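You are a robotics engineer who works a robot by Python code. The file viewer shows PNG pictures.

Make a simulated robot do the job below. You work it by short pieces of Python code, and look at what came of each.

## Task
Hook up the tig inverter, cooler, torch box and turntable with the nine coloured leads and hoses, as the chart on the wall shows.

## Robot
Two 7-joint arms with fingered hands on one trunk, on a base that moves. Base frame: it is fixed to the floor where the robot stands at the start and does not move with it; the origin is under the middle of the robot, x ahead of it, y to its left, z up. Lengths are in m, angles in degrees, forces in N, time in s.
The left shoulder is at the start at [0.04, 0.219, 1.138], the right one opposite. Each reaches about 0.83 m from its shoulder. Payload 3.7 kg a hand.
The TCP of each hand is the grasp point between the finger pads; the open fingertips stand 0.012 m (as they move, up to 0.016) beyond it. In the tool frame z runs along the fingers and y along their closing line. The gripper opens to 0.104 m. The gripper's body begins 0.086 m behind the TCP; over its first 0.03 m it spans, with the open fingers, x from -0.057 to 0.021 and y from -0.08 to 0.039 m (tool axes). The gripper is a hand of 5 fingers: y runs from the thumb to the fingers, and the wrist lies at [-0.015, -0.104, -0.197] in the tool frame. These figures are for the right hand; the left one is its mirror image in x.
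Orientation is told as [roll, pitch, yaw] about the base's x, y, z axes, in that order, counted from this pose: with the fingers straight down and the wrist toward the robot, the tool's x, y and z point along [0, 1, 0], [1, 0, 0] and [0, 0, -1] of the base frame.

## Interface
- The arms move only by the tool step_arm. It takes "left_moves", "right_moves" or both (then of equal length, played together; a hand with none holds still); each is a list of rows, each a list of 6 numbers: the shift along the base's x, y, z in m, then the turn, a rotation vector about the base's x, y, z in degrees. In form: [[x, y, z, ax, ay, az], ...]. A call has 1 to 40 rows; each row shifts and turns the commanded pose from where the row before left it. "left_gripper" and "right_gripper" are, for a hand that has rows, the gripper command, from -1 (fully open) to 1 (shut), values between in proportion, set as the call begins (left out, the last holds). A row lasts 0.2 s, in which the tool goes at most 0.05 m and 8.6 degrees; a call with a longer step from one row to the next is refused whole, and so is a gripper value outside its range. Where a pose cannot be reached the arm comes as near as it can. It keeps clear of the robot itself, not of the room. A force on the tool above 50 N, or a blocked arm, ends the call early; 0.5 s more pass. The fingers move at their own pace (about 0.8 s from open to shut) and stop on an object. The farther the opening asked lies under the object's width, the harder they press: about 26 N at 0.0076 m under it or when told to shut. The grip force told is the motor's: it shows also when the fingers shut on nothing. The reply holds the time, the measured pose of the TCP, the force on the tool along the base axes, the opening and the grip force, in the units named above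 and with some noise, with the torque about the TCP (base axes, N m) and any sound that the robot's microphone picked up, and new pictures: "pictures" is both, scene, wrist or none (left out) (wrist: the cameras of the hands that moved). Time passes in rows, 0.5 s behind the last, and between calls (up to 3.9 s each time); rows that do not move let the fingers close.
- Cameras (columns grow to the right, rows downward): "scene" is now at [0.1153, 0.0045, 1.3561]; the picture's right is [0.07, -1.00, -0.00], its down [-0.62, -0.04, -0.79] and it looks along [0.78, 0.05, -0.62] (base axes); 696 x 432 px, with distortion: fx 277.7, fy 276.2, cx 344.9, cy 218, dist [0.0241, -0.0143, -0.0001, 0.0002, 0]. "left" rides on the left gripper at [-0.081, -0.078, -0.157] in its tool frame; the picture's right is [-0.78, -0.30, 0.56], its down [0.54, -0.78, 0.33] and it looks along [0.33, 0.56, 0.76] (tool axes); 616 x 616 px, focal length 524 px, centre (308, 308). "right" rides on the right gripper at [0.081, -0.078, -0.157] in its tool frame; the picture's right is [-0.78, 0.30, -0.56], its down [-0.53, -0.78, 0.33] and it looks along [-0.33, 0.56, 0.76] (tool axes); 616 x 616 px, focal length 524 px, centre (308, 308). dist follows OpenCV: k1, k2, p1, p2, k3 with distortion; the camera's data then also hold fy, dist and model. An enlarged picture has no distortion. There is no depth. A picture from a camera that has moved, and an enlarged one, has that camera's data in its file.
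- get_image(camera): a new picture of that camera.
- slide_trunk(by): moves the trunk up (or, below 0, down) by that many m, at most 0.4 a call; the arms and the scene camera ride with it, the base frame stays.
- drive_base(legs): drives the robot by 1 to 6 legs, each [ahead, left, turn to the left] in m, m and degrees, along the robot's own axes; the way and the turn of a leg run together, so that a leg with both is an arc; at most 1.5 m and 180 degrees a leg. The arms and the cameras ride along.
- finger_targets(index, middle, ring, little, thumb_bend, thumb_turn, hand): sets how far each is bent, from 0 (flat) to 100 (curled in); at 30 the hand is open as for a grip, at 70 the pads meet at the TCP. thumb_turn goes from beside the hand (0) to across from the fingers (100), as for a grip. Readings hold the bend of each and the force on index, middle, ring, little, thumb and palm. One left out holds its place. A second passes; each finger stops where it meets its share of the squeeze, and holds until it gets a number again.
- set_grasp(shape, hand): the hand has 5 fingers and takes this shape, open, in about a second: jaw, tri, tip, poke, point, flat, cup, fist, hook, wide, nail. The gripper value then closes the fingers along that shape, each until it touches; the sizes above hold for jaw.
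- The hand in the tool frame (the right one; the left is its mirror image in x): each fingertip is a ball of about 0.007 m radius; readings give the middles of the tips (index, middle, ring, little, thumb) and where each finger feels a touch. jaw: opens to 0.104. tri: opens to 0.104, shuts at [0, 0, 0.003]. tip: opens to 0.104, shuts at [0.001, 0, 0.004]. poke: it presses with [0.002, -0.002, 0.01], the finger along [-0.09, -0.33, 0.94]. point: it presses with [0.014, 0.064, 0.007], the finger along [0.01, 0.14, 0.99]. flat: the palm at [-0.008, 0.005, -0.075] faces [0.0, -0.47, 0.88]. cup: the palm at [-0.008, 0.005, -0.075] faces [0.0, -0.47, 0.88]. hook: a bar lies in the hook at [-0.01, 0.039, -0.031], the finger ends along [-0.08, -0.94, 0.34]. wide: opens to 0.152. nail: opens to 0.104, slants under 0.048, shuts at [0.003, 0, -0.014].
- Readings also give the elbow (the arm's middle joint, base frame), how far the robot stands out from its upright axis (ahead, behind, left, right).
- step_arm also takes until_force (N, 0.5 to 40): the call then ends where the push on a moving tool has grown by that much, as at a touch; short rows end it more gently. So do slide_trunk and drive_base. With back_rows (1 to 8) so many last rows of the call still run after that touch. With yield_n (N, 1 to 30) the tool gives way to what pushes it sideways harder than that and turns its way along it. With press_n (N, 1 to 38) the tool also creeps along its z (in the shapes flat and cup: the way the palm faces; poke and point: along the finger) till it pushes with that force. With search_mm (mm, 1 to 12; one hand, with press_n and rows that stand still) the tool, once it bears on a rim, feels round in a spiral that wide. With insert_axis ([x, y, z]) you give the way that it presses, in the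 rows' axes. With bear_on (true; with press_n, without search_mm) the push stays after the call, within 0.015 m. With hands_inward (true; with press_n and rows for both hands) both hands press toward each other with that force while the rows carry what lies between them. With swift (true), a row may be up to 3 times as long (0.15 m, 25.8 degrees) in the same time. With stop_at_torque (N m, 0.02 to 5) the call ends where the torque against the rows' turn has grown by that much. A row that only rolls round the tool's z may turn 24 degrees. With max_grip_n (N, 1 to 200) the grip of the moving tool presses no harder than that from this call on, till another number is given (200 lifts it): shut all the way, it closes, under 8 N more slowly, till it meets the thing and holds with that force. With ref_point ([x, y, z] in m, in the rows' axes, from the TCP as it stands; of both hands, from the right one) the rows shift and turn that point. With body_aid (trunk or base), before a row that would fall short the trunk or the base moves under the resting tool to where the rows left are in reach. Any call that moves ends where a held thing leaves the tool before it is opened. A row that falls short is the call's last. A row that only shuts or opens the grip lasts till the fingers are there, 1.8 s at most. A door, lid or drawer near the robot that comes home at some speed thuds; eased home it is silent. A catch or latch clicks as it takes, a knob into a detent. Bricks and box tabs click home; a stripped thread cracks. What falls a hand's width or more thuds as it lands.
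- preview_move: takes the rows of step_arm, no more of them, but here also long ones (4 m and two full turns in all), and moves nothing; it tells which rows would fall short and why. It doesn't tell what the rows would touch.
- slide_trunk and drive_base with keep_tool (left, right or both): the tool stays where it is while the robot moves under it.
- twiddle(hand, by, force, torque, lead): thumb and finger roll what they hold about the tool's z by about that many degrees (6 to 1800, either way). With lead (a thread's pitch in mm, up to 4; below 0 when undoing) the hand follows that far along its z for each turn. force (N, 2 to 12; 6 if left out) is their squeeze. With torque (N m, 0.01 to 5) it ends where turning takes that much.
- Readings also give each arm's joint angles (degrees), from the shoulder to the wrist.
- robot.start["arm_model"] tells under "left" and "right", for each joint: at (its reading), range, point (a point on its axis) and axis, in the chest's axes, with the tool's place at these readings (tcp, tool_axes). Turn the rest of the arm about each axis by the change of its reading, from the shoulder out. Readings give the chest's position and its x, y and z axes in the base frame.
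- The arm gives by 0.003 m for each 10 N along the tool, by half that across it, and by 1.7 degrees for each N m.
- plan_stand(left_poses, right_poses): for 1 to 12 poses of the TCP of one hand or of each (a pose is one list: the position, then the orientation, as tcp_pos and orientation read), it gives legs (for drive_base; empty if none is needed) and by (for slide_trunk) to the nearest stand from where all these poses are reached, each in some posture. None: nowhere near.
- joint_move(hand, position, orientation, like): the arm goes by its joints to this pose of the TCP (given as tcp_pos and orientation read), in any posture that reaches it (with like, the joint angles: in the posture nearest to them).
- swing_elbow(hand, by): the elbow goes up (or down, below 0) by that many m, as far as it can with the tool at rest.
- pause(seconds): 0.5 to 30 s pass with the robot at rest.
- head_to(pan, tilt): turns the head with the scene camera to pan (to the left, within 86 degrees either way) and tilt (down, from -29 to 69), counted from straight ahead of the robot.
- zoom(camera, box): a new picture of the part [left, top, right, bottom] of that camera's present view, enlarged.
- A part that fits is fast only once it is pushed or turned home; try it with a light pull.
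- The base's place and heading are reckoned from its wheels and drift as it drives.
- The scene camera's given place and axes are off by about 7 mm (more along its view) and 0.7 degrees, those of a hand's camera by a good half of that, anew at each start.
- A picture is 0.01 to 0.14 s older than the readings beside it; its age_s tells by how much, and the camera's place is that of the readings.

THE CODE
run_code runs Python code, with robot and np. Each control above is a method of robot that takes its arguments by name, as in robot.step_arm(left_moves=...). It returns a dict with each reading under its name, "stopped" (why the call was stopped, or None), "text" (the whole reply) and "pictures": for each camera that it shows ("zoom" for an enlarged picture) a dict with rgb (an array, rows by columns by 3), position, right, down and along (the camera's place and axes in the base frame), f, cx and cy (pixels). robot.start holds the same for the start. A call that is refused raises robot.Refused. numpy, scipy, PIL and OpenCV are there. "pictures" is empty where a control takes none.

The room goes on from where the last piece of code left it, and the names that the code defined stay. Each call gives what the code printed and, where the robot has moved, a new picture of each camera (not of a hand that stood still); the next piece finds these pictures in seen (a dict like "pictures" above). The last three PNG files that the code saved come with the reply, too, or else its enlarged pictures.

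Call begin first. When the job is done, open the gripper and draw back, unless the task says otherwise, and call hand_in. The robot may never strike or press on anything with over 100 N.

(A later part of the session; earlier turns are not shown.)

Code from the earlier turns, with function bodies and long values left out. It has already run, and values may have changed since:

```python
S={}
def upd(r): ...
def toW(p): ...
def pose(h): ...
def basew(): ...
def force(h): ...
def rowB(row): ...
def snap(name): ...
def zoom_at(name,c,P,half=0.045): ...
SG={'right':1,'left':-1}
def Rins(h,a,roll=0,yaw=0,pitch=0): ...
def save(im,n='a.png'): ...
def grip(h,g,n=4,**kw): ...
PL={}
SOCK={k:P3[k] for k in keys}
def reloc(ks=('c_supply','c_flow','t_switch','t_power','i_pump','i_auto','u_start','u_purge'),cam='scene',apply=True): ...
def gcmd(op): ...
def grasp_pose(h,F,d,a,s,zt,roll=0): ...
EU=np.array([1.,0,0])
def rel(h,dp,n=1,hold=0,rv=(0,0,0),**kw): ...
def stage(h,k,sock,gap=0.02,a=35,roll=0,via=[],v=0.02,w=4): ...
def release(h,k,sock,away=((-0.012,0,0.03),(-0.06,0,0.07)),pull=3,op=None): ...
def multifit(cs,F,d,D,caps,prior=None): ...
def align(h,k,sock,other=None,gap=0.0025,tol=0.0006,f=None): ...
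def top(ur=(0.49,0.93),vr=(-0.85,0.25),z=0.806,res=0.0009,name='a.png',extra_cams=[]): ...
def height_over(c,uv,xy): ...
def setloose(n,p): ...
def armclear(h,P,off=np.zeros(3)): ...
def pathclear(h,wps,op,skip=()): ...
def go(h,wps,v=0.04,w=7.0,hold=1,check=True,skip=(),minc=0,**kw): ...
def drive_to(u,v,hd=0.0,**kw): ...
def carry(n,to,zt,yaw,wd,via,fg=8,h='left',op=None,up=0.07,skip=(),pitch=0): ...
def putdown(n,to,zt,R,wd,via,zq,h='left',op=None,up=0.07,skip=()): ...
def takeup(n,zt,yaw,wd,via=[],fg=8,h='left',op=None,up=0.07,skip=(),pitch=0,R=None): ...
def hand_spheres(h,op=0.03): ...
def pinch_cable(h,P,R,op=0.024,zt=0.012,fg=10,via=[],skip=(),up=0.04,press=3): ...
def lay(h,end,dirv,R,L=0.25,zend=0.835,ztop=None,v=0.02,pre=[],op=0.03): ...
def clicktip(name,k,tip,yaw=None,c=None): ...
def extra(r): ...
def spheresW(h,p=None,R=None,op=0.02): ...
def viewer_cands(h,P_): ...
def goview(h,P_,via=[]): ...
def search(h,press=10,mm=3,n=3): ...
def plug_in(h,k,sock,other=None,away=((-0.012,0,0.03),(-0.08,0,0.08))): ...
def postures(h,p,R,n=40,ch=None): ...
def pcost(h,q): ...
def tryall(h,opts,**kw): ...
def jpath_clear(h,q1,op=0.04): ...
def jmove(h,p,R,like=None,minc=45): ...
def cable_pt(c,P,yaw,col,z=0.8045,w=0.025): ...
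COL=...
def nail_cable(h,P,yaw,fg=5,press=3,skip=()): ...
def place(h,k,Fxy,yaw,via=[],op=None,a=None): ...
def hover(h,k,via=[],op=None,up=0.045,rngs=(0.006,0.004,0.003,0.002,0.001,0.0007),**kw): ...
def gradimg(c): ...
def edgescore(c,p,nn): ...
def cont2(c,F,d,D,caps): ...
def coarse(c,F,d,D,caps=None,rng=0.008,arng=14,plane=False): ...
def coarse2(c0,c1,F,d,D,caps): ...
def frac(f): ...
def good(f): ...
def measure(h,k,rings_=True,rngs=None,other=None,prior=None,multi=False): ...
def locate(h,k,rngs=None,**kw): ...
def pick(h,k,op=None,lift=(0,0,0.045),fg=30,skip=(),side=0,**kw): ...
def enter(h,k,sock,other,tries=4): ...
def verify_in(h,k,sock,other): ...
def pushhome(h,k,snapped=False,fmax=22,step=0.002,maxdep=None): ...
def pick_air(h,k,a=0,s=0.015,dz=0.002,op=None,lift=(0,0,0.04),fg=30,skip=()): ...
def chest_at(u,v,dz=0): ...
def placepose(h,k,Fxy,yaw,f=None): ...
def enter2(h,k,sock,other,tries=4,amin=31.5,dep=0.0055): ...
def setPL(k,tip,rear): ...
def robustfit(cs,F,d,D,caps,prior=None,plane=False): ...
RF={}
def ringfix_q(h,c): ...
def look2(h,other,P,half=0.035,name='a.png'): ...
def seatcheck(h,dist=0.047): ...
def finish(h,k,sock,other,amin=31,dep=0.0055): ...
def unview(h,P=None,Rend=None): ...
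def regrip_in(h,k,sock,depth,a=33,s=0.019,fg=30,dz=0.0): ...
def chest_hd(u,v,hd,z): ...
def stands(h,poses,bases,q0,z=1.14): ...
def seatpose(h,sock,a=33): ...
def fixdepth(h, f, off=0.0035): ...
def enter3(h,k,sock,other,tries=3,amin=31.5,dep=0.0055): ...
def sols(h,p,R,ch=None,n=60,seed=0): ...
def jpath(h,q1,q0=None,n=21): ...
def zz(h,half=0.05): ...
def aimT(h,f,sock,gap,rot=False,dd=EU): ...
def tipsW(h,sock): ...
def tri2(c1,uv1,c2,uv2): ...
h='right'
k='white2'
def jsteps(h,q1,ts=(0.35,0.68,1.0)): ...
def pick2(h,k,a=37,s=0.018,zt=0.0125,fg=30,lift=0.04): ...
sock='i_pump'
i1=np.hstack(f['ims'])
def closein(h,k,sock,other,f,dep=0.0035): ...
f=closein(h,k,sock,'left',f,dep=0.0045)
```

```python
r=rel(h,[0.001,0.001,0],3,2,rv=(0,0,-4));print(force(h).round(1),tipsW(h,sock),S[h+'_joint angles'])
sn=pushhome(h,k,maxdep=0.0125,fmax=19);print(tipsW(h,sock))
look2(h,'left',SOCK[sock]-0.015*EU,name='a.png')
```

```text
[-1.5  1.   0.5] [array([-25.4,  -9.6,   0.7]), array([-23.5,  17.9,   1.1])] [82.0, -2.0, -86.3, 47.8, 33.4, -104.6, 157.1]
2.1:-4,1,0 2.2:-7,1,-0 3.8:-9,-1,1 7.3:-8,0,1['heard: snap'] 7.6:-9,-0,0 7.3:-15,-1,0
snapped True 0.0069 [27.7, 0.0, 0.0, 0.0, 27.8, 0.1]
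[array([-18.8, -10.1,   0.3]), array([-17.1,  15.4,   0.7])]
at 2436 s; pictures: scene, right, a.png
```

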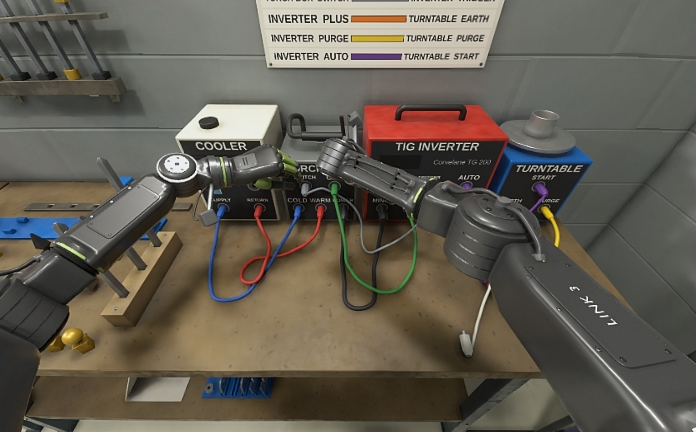

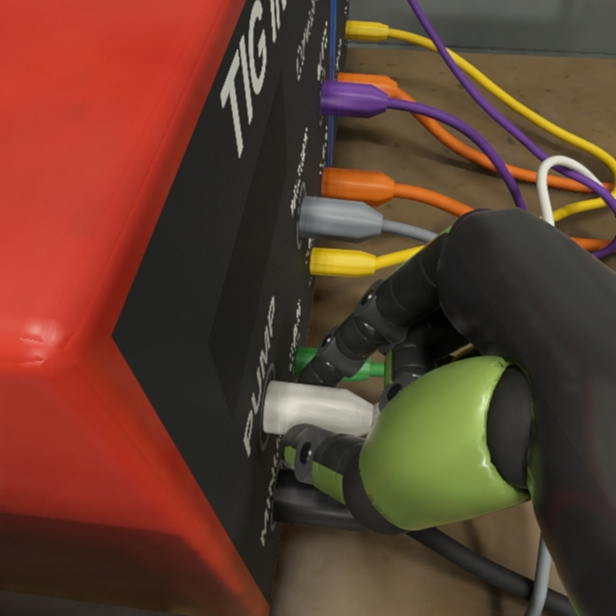

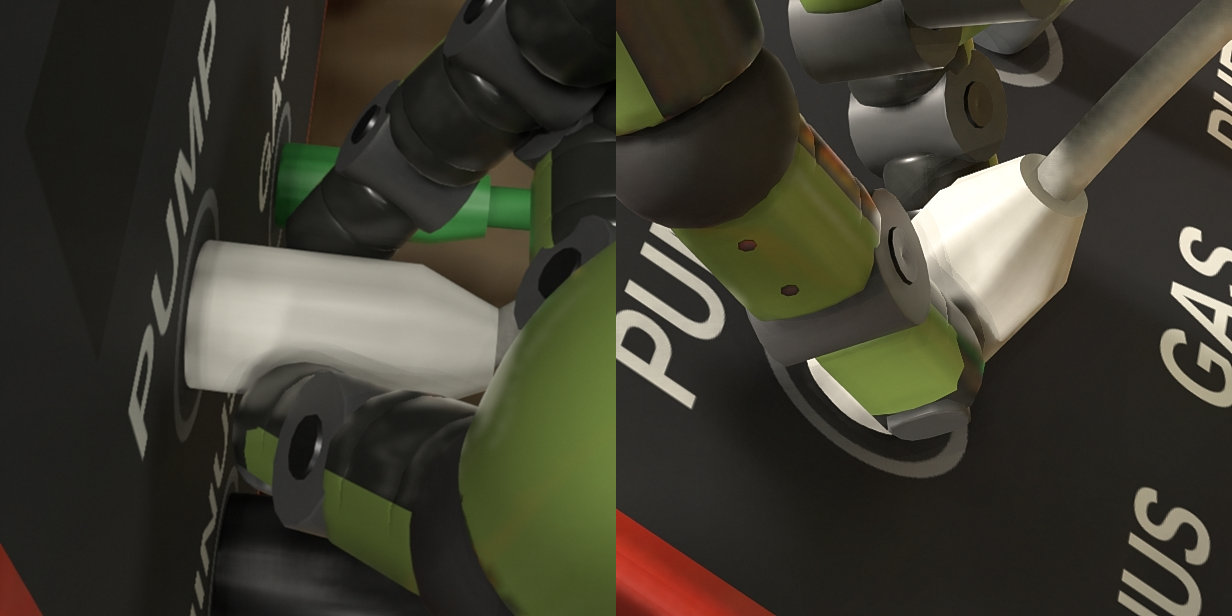

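```python
release(h,k,sock,away=((-0.012,0,0.03),(-0.05,-0.01,0.07)))
go('right',[(np.array([0.78,-0.40,1.06]),Rins('right',28,0,25)),(np.array([0.68,-0.54,1.10]),Rins('right',15,0,55))])
print(toW(S['left_elbow']))
p,R=pose('left')
go('left',[(p+[-0.06,-0.02,0.09],R)]);print(toW(S['left_elbow']),S['left_joint angles'])
upd(robot.swing_elbow(hand='left',by=0.08));print(toW(S['left_elbow']),S['left_joint angles'])
tryall('left',[[(np.array([0.68,-0.04,1.12]),Rins('left',12,0,-70))],[(np.array([0.72,-0.10,1.12]),Rins('left',5,0,-110)),(np.array([0.68,-0.04,1.12]),Rins('left',12,0,-70))]])
print(toW(S['left_elbow']),S['left_joint angles'])
top(ur=(0.48,0.93),vr=(-0.85,0.2),name='a.png',res=0.0009)
```

```text
pull -0.1:-3.6 -0.9:0.3 -1.2:0.0 -2.2:4.5
released [ 0.5  0.2 -0.8] []
[0.4815 0.1985 1.042 ]
[0.4573 0.2401 1.0882] [71.1, 51.4, -60.2, 95.4, 122.6, -35.4, -61.8]
[0.4508 0.2509 1.1645] [97.4, 54.6, -96.1, 95.4, 159.2, -24.9, -86.9]
[0.4628 0.2359 1.2138] [104.5, 50.8, -75.0, 118.6, 73.6, -96.1, 88.2]
at 2456 s; pictures: scene, right, left, a.png
```

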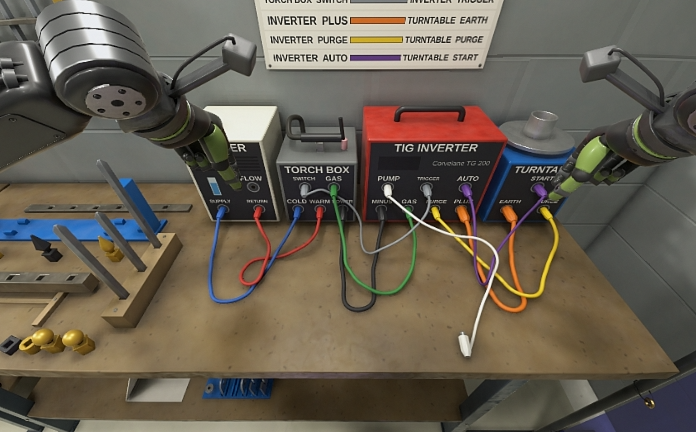

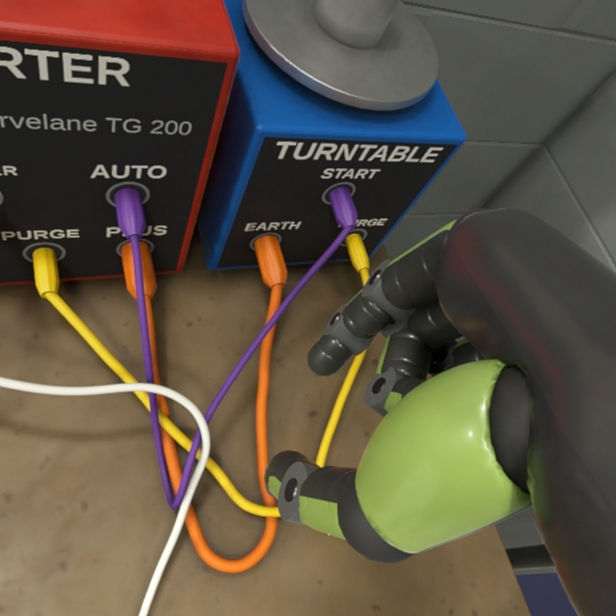

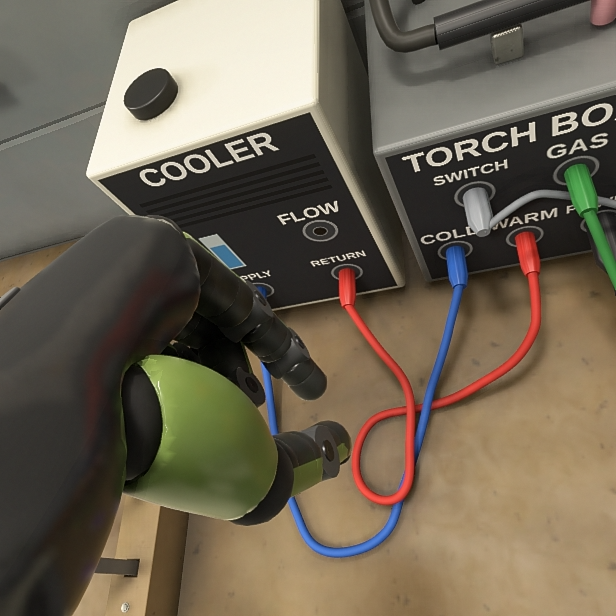

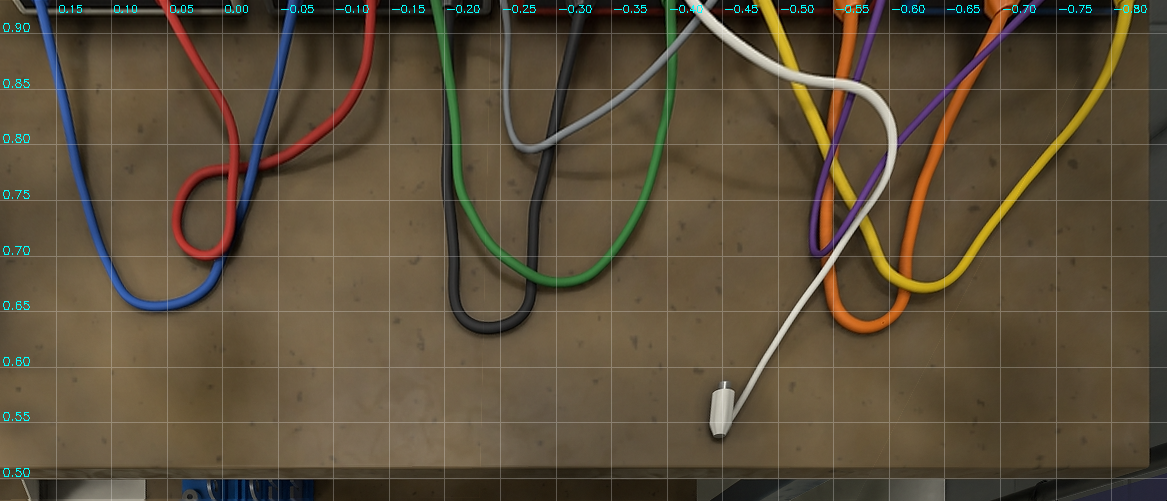

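```python
go('left',[(np.array([0.60,0.06,1.16]),Rins('left',15,0,-65))])
r=drive_to(0.17,-0.24,0);reloc(['c_flow','i_pump'] if False else ['c_flow'],apply=False) if False else None
h='right';k='white1'
poses=[(np.array([0.615,-0.495,0.812]),Rins(h,0,-4*SG[h],150)),(np.array([0.56,-0.25,0.97]),Rins(h,0,-4*SG[h],120)),(np.array([0.74,-0.16,0.93]),Rins(h,0,-4*SG[h],55)),(np.array([0.66,-0.18,0.825]),Rins(h,0,-4*SG[h],60))]
stands(h,poses,[basew()[:2]],S[h+'_joint angles'])
go(h,[(np.array([0.63,-0.52,1.0]),Rins(h,5,0,105)),(np.array([0.61,-0.50,0.875]),poses[0][1])],right_gripper=gcmd(0.028));print(S[h+'_joint angles'],toW(S['right_elbow']))
upd(robot.pause(seconds=0.5));c=snap(h)
print(list(COL))
for z_ in(0.803,0.81):
    print(z_,cable_pt(c,(0.615,-0.495),150,COL['white'],z=z_,w=0.018))
save(zoom_at(h,c,np.array([0.60,-0.49,0.805]),0.08)['rgb'])
```

```text
(np.float64(0.1698308905381444), np.float64(-0.23948577017198525)) [75, 69, -98, 103, 108, -35, -42] e0.000 m41 (149, 'link3', 'table') | [92, 33, -88, 131, 55, -77, 72] e0.000 m13 (293, 'link1', 'table') | [88, -12, -91, 57, 48, -98, 102] e0.000 m11 (241, 'link3', 'cooler') | [77, -3, -99, 82, 42, -100, 117] e0.000 m15 (162, 'link3', 'table')
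[73.9, 73.3, -88.1, 107.1, 106.3, -42.8, -38.4] [ 0.3132 -0.7569  1.1236]
['yellow', 'green', 'red', 'blue', 'purple', 'white', 'grey']
cable [(-0.015, np.float64(-5.5), np.float64(4.2)), (0, np.float64(-4.3), np.float64(3.6)), (0.015, np.float64(-3.9), np.float64(3.9))]
0.803 (array([ 0.6173, -0.491 ,  0.803 ]), np.float64(153.14809609956276))
cable [(-0.015, np.float64(-2.7), np.float64(3.9)), (0, np.float64(-1.3), np.float64(3.6)), (0.015, np.float64(-0.7), np.float64(3.6))]
0.81 (array([ 0.6158, -0.4936,  0.81  ]), np.float64(153.71899397315806))
at 2463 s; pictures: scene, right, left, a.png
```

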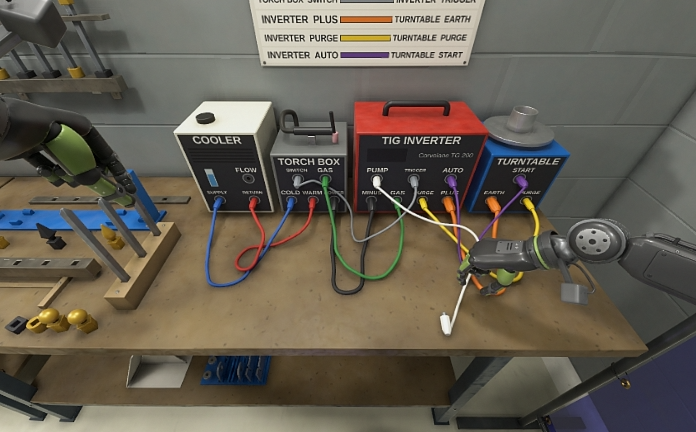

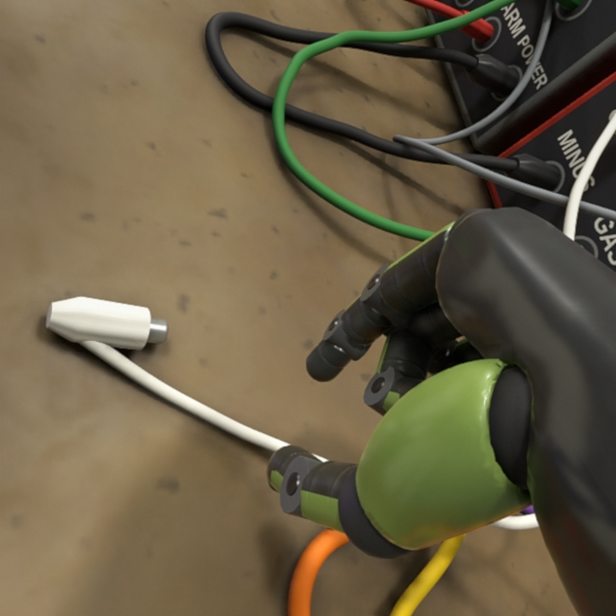

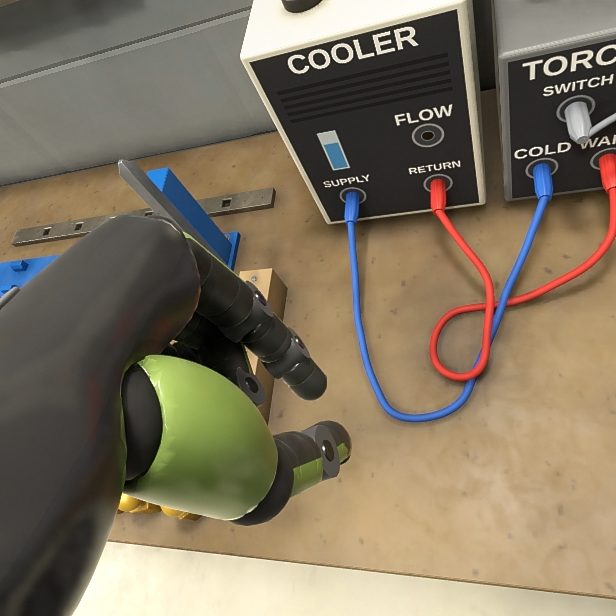

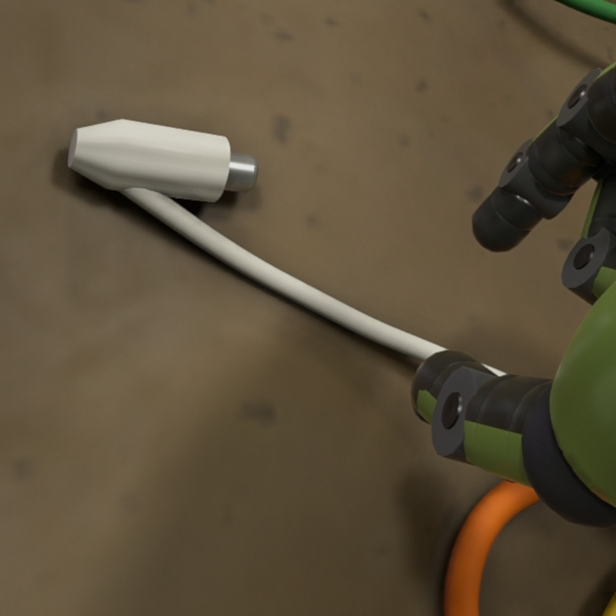

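```python
Rg=Rins(h,0,-4*SG[h],153)
pinch_cable(h,(0.629,-0.4975),Rg,op=0.024,fg=10,press=2)
print(S[h+'_fingertips'][0],S[h+'_fingertips'][4])
save(zz(h,0.04))
```

```text
at [0.  1.6 1.2] [ 0.3 -0.2  0.4] [0.0, 0.1, 0.2, 0.0, 0.5, 0.0]
shut [-0.4  2.3  1.5] 0.0001 [0.0, 0.0, 0.0, 0.0, 1.6, 0.0] [-0.5  0.2  2.8]
lifted 0.0001 [0.0, 0.0, 0.1, 0.1, 0.0, 0.0] [-0.1 -0.5 -0.4] []
[0.0045, 0.0056, 0.0056] [0.0017, -0.0091, 0.0051]
at 2472 s; pictures: scene, right, a.png
```

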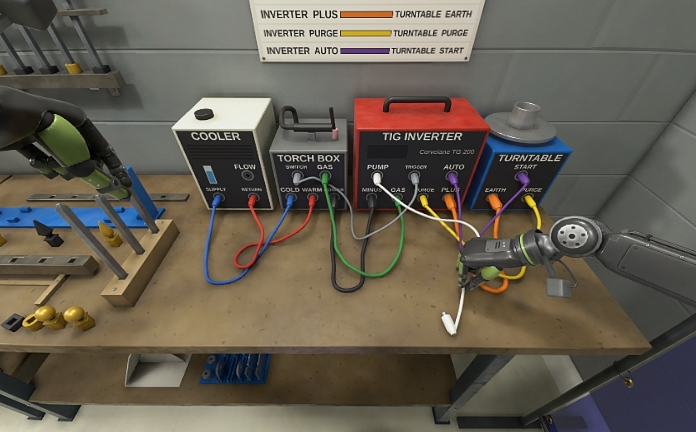

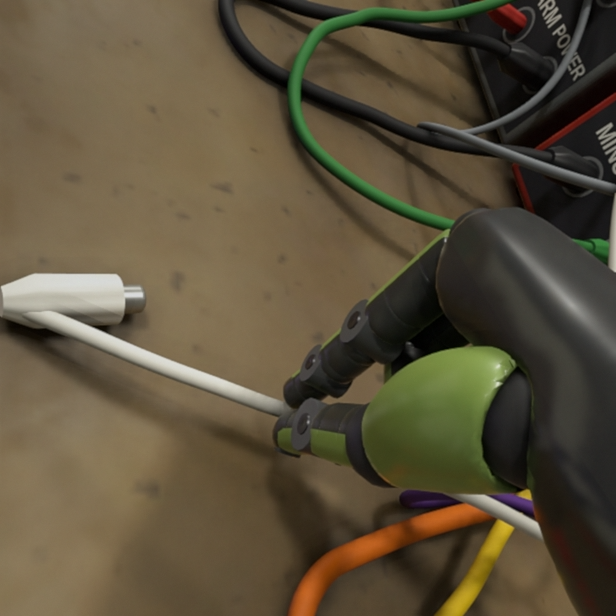

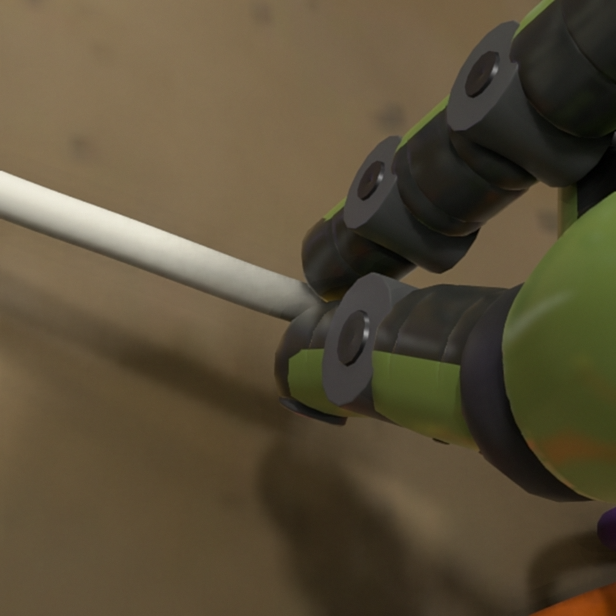

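```python
go(h,[(np.array([0.64,-0.485,0.89]),Rins(h,0,-4*SG[h],140)),(np.array([0.635,-0.46,0.925]),Rins(h,0,-4*SG[h],125))],v=0.008,w=3,hold=5)
print(S[h+'_fingertips'][0],S[h+'_fingertips'][4])
save(zz(h,0.04))
```

```text
[0.0045, 0.0056, 0.0056] [0.0007, -0.0091, 0.0052]
at 2476 s; pictures: scene, right, a.png
```

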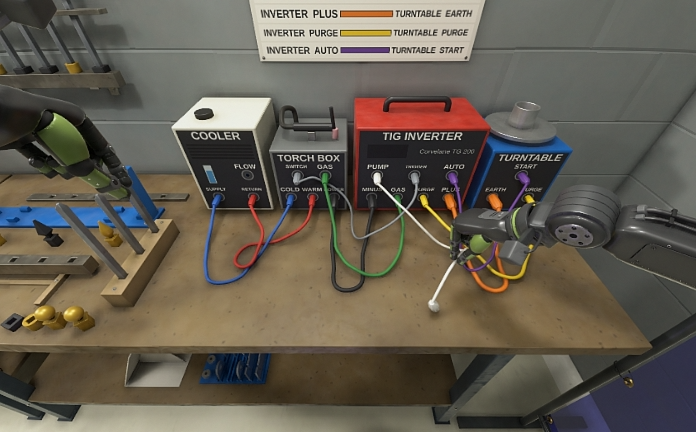

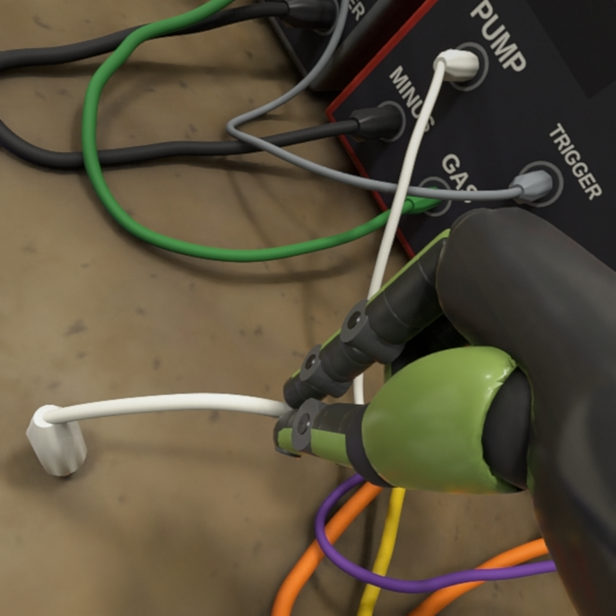

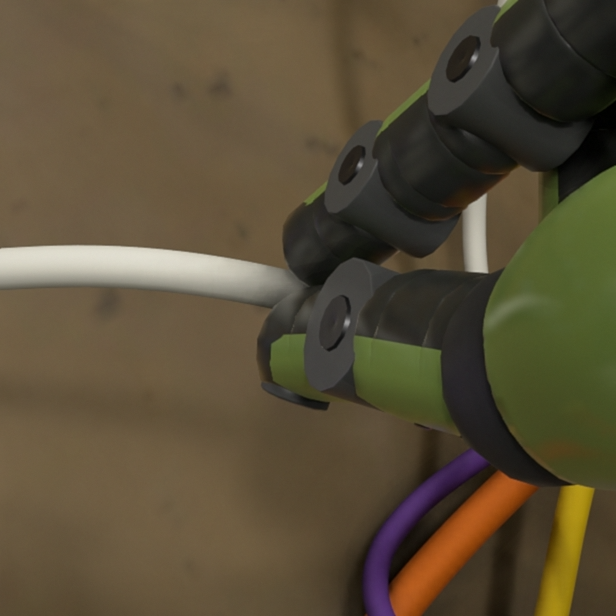

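```python
go(h,[(np.array([0.63,-0.44,0.958]),Rins(h,0,-4*SG[h],120)),(np.array([0.60,-0.34,0.96]),Rins(h,0,-4*SG[h],102)),(np.array([0.61,-0.22,0.96]),Rins(h,0,-4*SG[h],80)),(np.array([0.66,-0.17,0.96]),Rins(h,0,-4*SG[h],62))],v=0.012,w=3,hold=6)
print(S[h+'_fingertips'][0],S[h+'_fingertips'][4],S[h+'_joint angles'])
```

```text
[0.0045, 0.0056, 0.0056] [0.0007, -0.0091, 0.0052] [92.6, -3.4, -92.6, 86.4, 55.5, -105.4, 113.1]
at 2484 s; pictures: scene, right
```

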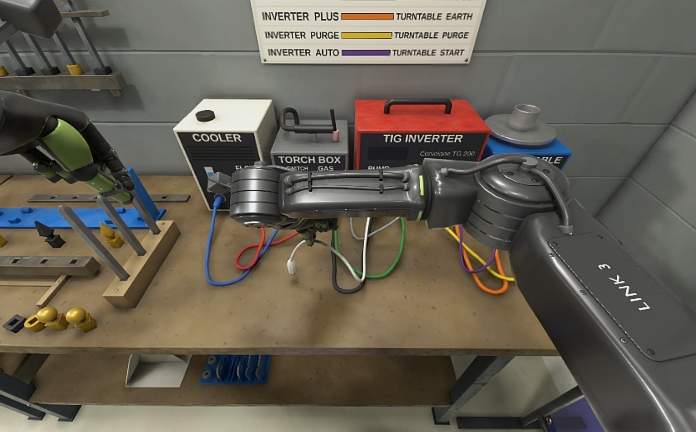

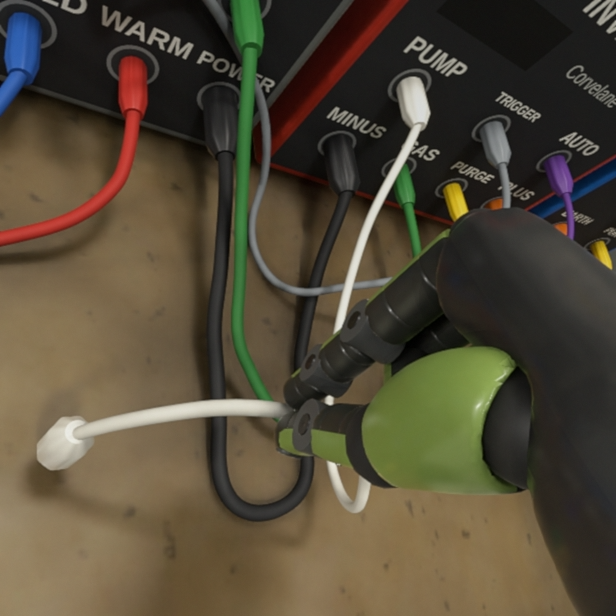

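```python
cs_=snap('scene');c=snap('right')
Pr,e_=tri2(cs_,(290.5,260.5),c,(78,431));print(Pr,e_,Pr-pose(h)[0],np.linalg.norm(Pr-pose(h)[0]))
print(robot.preview_move(right_moves=[rowB([0.085,-0.005,-0.02,0,0,-6])])['text'][:250])
save(zoom_at('scene',cs_,np.array([0.70,-0.2,0.86]),0.17)['rgb'])
```

```text
[ 0.6757 -0.1109  0.8684] 0.0001391517677970038 [ 0.0154  0.056  -0.0902] 0.10726046507577858
every row is in reach
right fingertips at the last pose, as now bent (base frame): [[0.773, 0.062, 0.935], [0.757, 0.052, 0.999], [0.75, 0.036, 1.005], [0.745, 0.026, 1.009], [0.757, 0.062, 0.934]]
at 2484 s; pictures: scene, a.png
```

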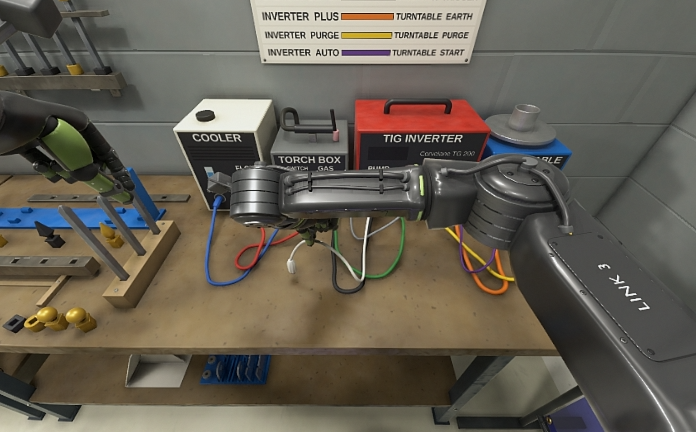

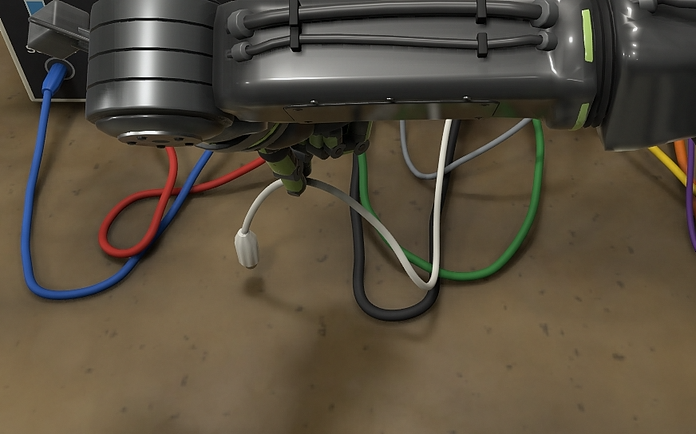

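```python
R_=lambda y:Rins(h,0,-4*SG[h],y)
go(h,[(np.array([0.755,-0.155,0.955]),R_(58))],v=0.012,w=3,hold=5)
go(h,[(np.array([0.748,-0.155,0.935]),R_(58)),(np.array([0.725,-0.155,0.922]),R_(58)),(np.array([0.69,-0.157,0.893]),R_(58))],v=0.006,w=3,hold=3)
c=snap('scene');save(zoom_at('scene',c,np.array([0.70,-0.2,0.84]),0.17)['rgb'])
```

```text
at 2492 s; pictures: scene, right, a.png
```

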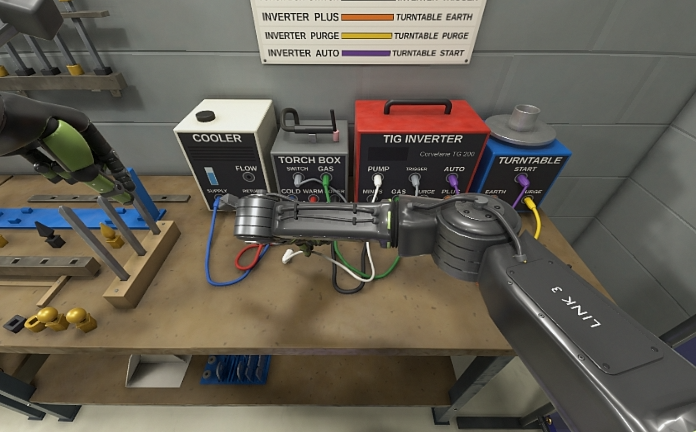

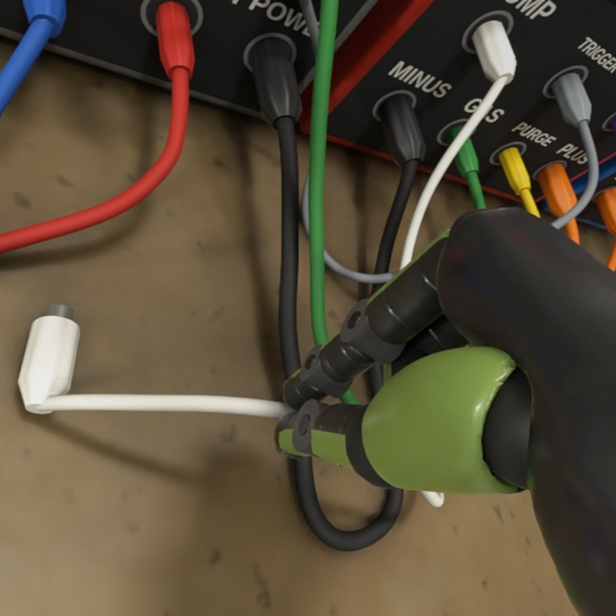

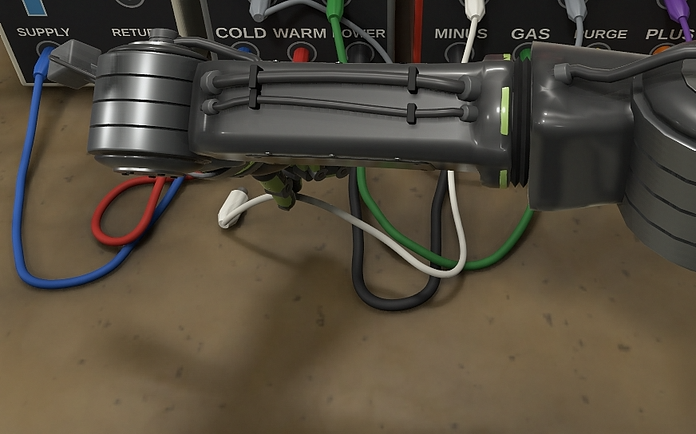

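```python
go(h,[(np.array([0.662,-0.163,0.858]),R_(58)),(np.array([0.642,-0.168,0.819]),R_(58))],v=0.005,w=3,hold=3,until_force=3)
print(force(h).round(1),pose(h)[0]);i1=snap(h)['rgb']
grip(h,gcmd(0.014),5);i2=snap(h)['rgb'];save(np.hstack([i1,i2]),'b.png')
go(h,[(pose(h)[0]+[0,0,0.06],None)],v=0.012);go(h,[(np.array([0.66,-0.45,1.06]),Rins(h,10,0,65))],v=0.03)
top(ur=(0.48,0.93),vr=(-0.55,0.2),name='a.png',res=0.0007)
```

```text
[-0.4  1.  -1.3] [ 0.643  -0.1684  0.8193]
at 2503 s; pictures: scene, right, b.png, a.png
```

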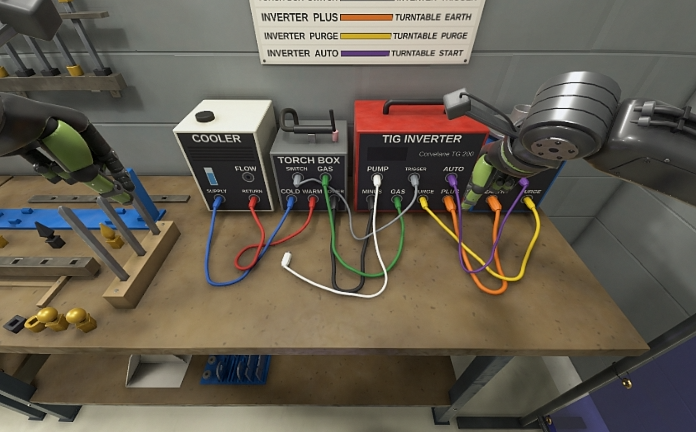

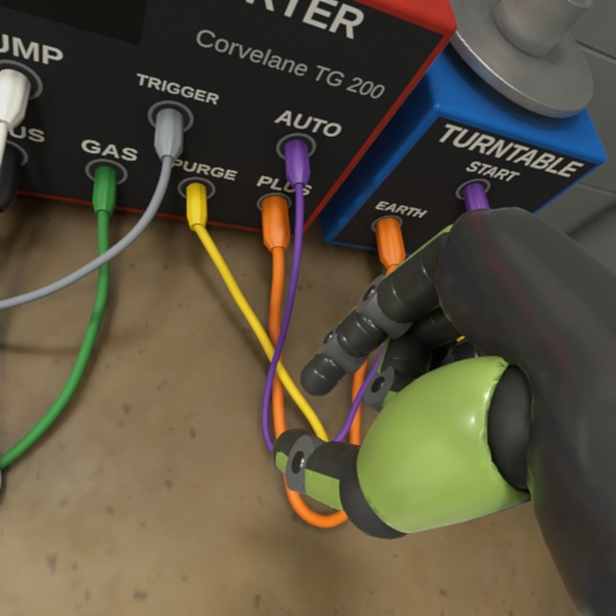

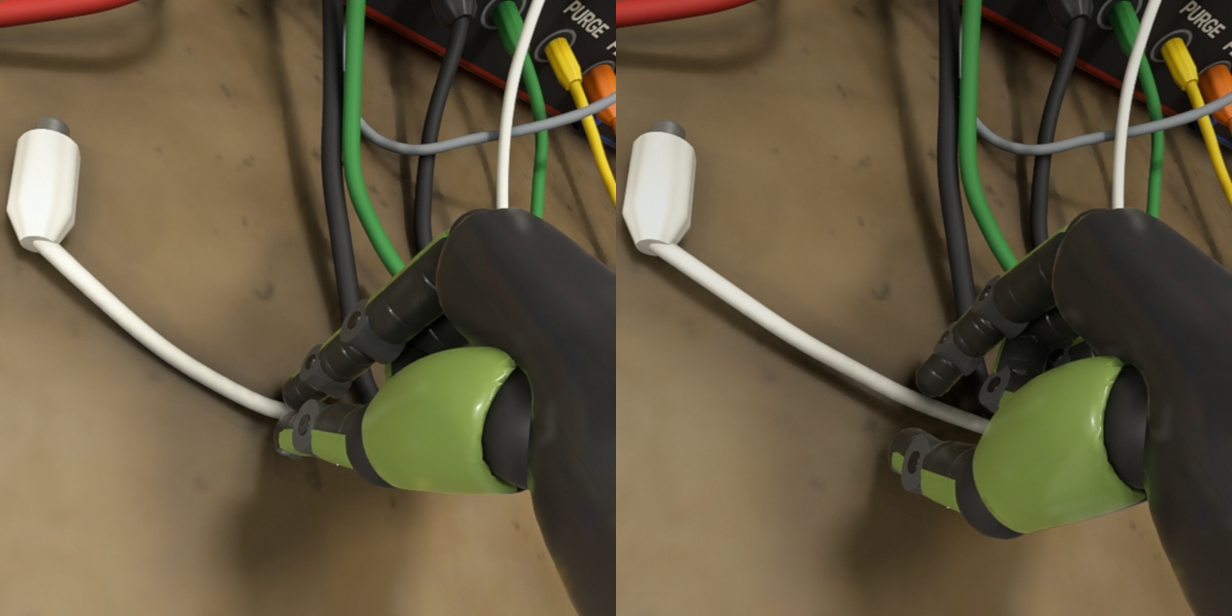

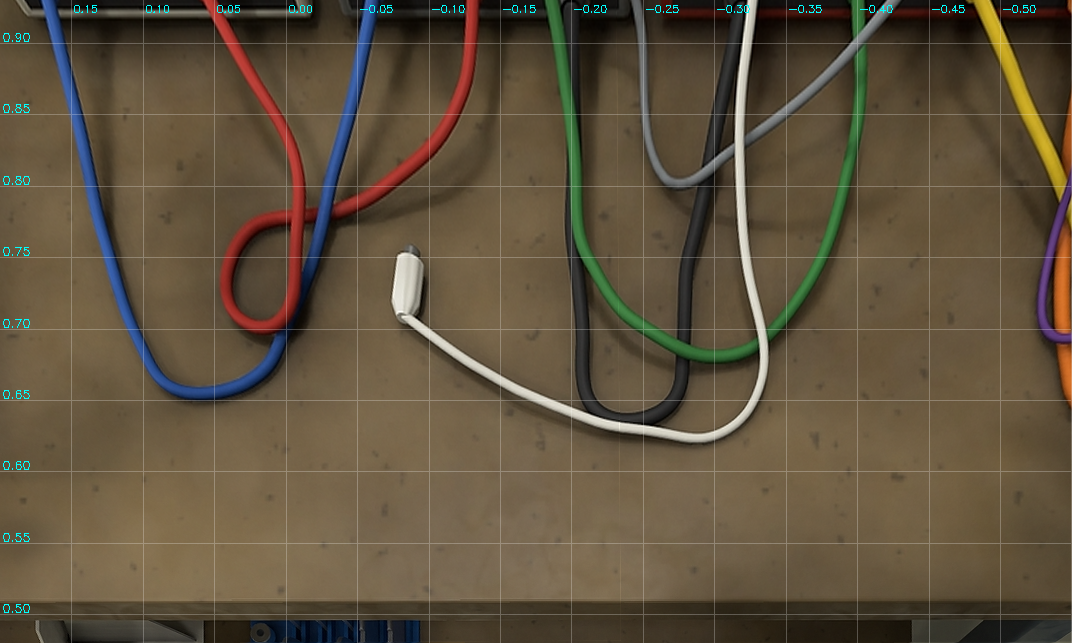

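```python
h='left';k='white1';setPL(k,(0.757,-0.088),(0.707,-0.082))
p,R=grasp_pose(h,*PL[k],37,0.019,0.0125)
stands(h,[(p,R),(SOCK['c_flow']-0.06*EU,Rins(h,37)),(SOCK['c_flow']-0.016*EU,Rins(h,37,0,6))],[(0.17,-0.24),(0.16,-0.28),(0.15,-0.32),(0.218,-0.2),(0.218,-0.25),(0.218,-0.3)],[80,35,-100,100,30,-90,150])
print(basew(),S['left_joint angles'])
```

```text
white1 [ 0.7471 -0.0868  0.8097] -6.8
(0.17, -0.24) [71, 25, -98, 95, 27, -101, 171] e0.000 m1 (109, 'link3', 'table') | [85, 28, -92, 72, 37, -91, 149] e0.000 m23 (139, 'link1', 'pickets') | [85, 16, -91, 49, 37, -86, 145] e0.000 m27 (101, 'link3', 'cooler')
(0.16, -0.28) [72, 30, -99, 96, 26, -97, 169] e0.000 m3 (109, 'link3', 'table') | [85, 32, -92, 70, 37, -86, 146] e0.000 m26 (147, 'link3', 'cooler') | [85, 19, -92, 45, 38, -82, 142] e0.000 m30 (101, 'link3', 'cooler')
(0.15, -0.32) [72, 36, -99, 95, 26, -92, 166] e0.000 m6 (109, 'link3', 'table') | [85, 34, -93, 66, 38, -81, 142] e0.000 m30 (147, 'link3', 'cooler') | [85, 20, -92, 39, 39, -76, 137] e0.000 m35 (101, 'link3', 'cooler')
(0.218, -0.2) [63, 21, -92, 101, 20, -113, 171] e0.000 m1 (109, 'link3', 'table') | [78, 29, -82, 86, 30, -104, 152] e0.000 m11 (78, 'link1', 'pickets') | [80, 20, -82, 67, 30, -100, 150] e0.000 m15 (101, 'link3', 'cooler')
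(0.218, -0.25) [64, 29, -93, 106, 21, -109, 171] e0.000 m1 (109, 'link3', 'table') | [79, 36, -85, 88, 32, -99, 150] e0.000 m16 (102, 'link1', 'pickets') | [81, 27, -84, 70, 32, -97, 149] e0.000 m18 (101, 'link3', 'cooler')
(0.218, -0.3) [66, 38, -96, 110, 22, -104, 171] e0.000 m1 (109, 'link3', 'table') | [82, 43, -88, 88, 34, -93, 149] e0.000 m22 (130, 'link1', 'pickets') | [82, 33, -88, 71, 34, -92, 148] e0.000 m23 (101, 'link3', 'cooler')
(np.float64(0.16995759902548738), np.float64(-0.23942296126150858), np.float64(-0.23256178293135576)) [110.6, 72.4, -66.5, 128.0, 86.7, -101.3, 82.4]
at 2503 s; pictures: none, as the robot has not moved
```

```python
print(toW(S['right_elbow']))
r=drive_to(0.155,-0.31,0)
f=hover(h,k,via=[(np.array([0.64,-0.05,1.0]),Rins(h,25,0,-35))],a=37,s=0.019);print(S[h+'_joint angles'])
```

```text
[ 0.407  -0.7022  1.191 ]
clear []
locate white1 [ 0.7418 -0.0873  0.8108] yaw -6.6 pitch -1.1 moved [-5.3 -0.5  1.1] [(171, 180, -0.12)] 
[69.8, 39.3, -92.8, 110.3, 25.0, -104.6, 166.7]
at 2508 s; pictures: scene, right, left, 3795_zoom.png
```

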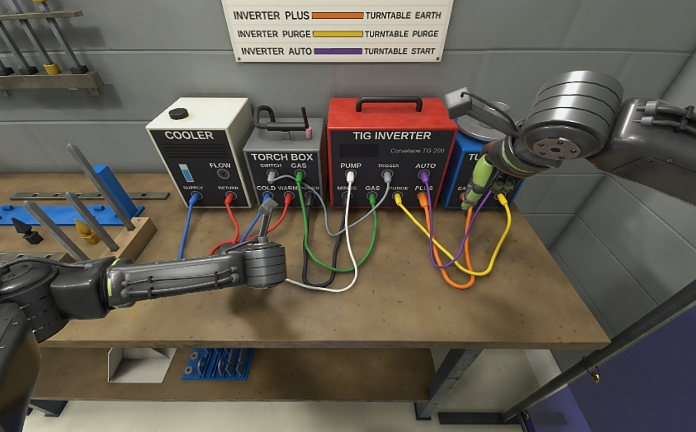

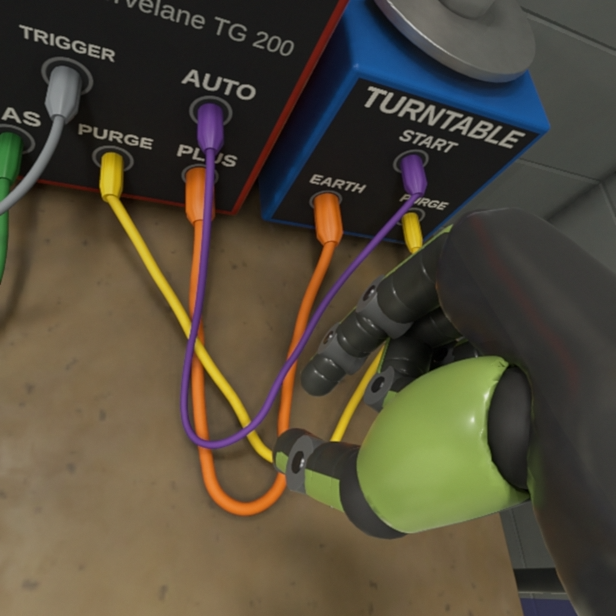

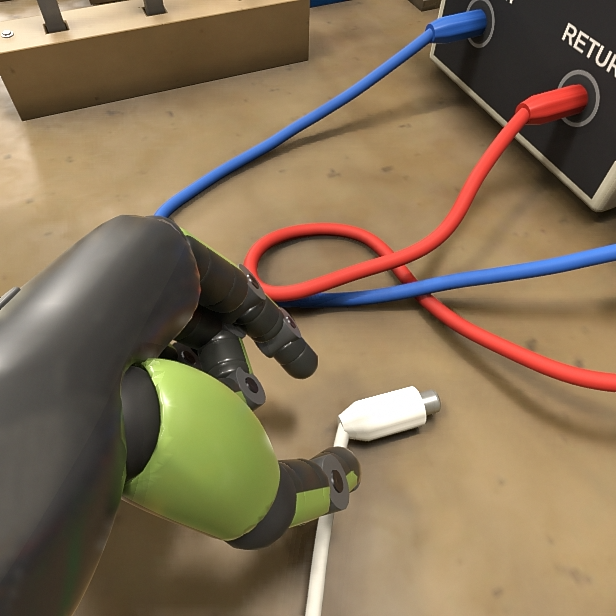

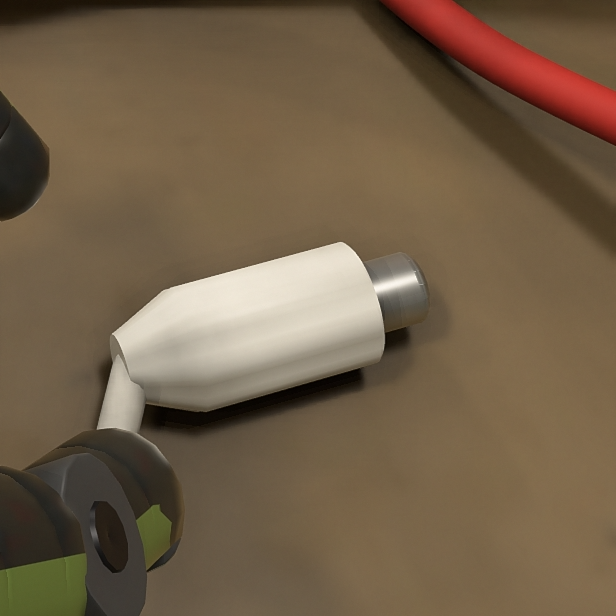

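```python
f=pick2(h,k,a=37,s=0.019,zt=0.0128)
```

```text
locate white1 [ 0.7411 -0.0858  0.8098] yaw -5.6 pitch -3.5 moved [-0.6  1.4 -1. ] [(138, 146, -0.1)] 
pre [0.8 3.1 1.8] [ 0.1 -0.1 -0.3] [0.0, 0.1, 0.1, 0.1, 0.1, 0.0] [0.0, 0.0206, 0.0041] [0.0002, -0.0206, 0.0022]
at [-1.1  2.3 -0.7] [0.2 0.8 1.1] [0.0, 0.0, 0.1, 0.1, 0.3, 0.0]
shut 0.0179 [10.2, 0.0, 0.0, 0.0, 10.2, 0.1] [-0.2 -0.6 -0.6] []
lifted 0.0179 [10.2, 0.0, 0.0, 0.0, 10.2, 0.0] [-0.0003, 0.0134, 0.0033] [-0.0001, -0.0127, 0.0013]
  tip [ 0.7524 -0.0814  0.8453] yaw -6.3 pitch -1.2 | toolF [-12.1   3.9  17.2] a 38.3 dy -0.01 [(80, 99, -0.12)]
at 2522 s; pictures: scene, left, 3802_zoom.png, 3814_zoom.png
```

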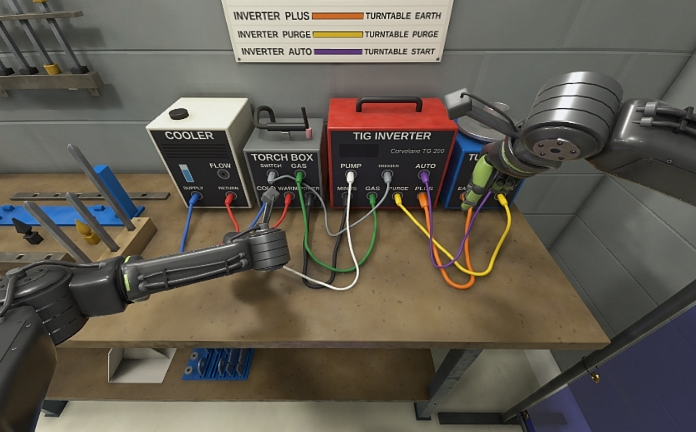

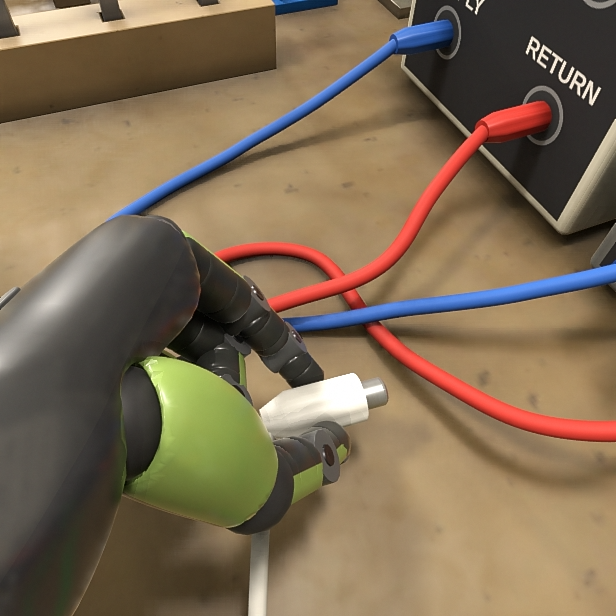

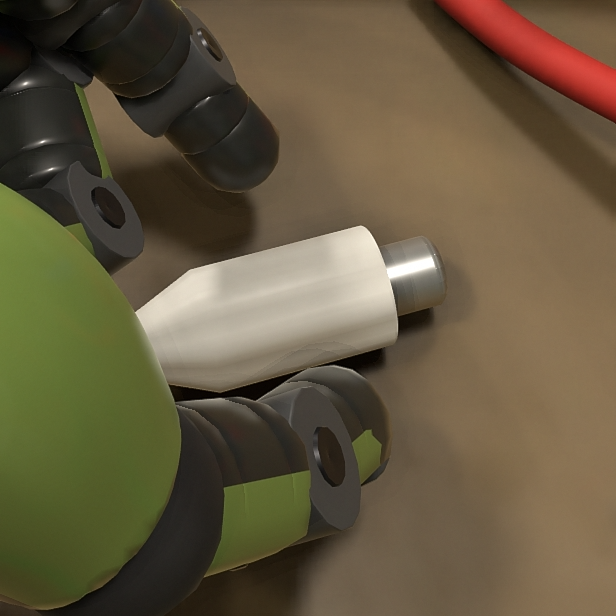

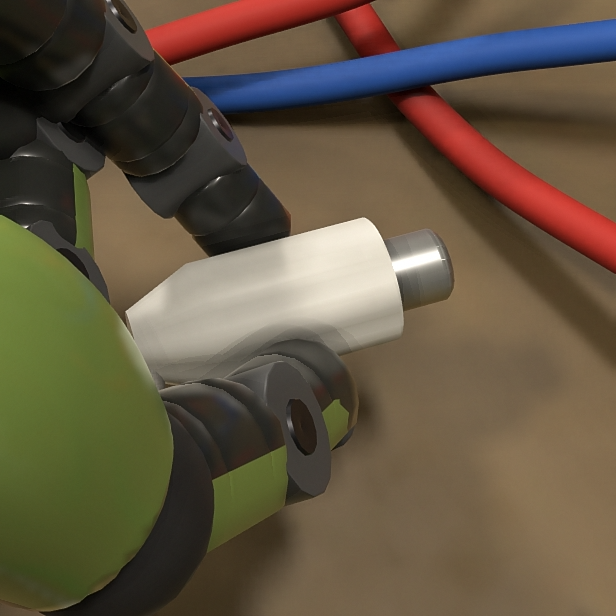

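```python
fixdepth(h,f,off=0.0023)
go(h,[(np.array([0.74,-0.08,0.90]),None),(np.array([0.76,-0.04,0.94]),None)],v=0.015)
r=drive_to(0.218,-0.255,0)
f=measure(h,k,rings_=False);fixdepth(h,f,off=0.0023)
sock='c_flow'
c=snap(h);x,piv=ringfix_q(h,c);print('ringfix',(x[:3]*1000).round(1),np.degrees(x[3:]).round(2),RF.get(h)[4])
stage(h,k,sock,gap=0.035,a=38);print(seatcheck(h,0.05),S[h+'_finger forces'],toW(S['left_elbow']))
print(goview('right',SOCK[sock]-0.03*EU))
f=measure(h,k,other='right');save(np.hstack(f['ims']));print(RF['left'][4],RF['right'][4])
```

```text
depth shift mm -4.8 [-13.7   2.   13.1]
  tip [0.8482 0.0127 0.9367] yaw -5.7 pitch 0.5 | toolF [-13.3  -0.2  14.5] a 36.6 dy 0.00 [(101, 103, -0.22)] 
depth shift mm -2.1 [-14.   -1.   12.7]
ringfix [ 1.9 -1.4  0.4] [-0.04 -0.07 -0.07] ['c_flow']
clear at seat [(6, 'idx', 'cooler'), (6, 'thumb', 'cooler'), (15, 'idx1', 'cooler'), (22, 'th2', 'cooler')]
[] [77.2, 37.2, -82.1, 89.0, 30.5, -99.5, 149.3] 0.0179
seat: every row is in reach [ 79.  30. -82.  73.  30. -92. 144.] 23
True [9.0, 0.0, 0.0, 0.0, 9.3, 0.0] [0.515  0.1407 1.0913]
viewer [ 0.8449 -0.2027  0.9945] [-25. -39.  84.] [97.2, 23.1, -116.6, 75.6, 46.6, 17.6, 32.4]
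True
  tip [0.8781 0.027  0.9338] yaw 0.1 pitch 0.2 | toolF [-14.6  -0.3  13.9] a 36.3 dy 0.00 [(105, 107, -0.25), (91, 100, 0.1)] 
['c_flow'] ['c_flow']
at 2532 s; pictures: scene, right, left, a.png
```

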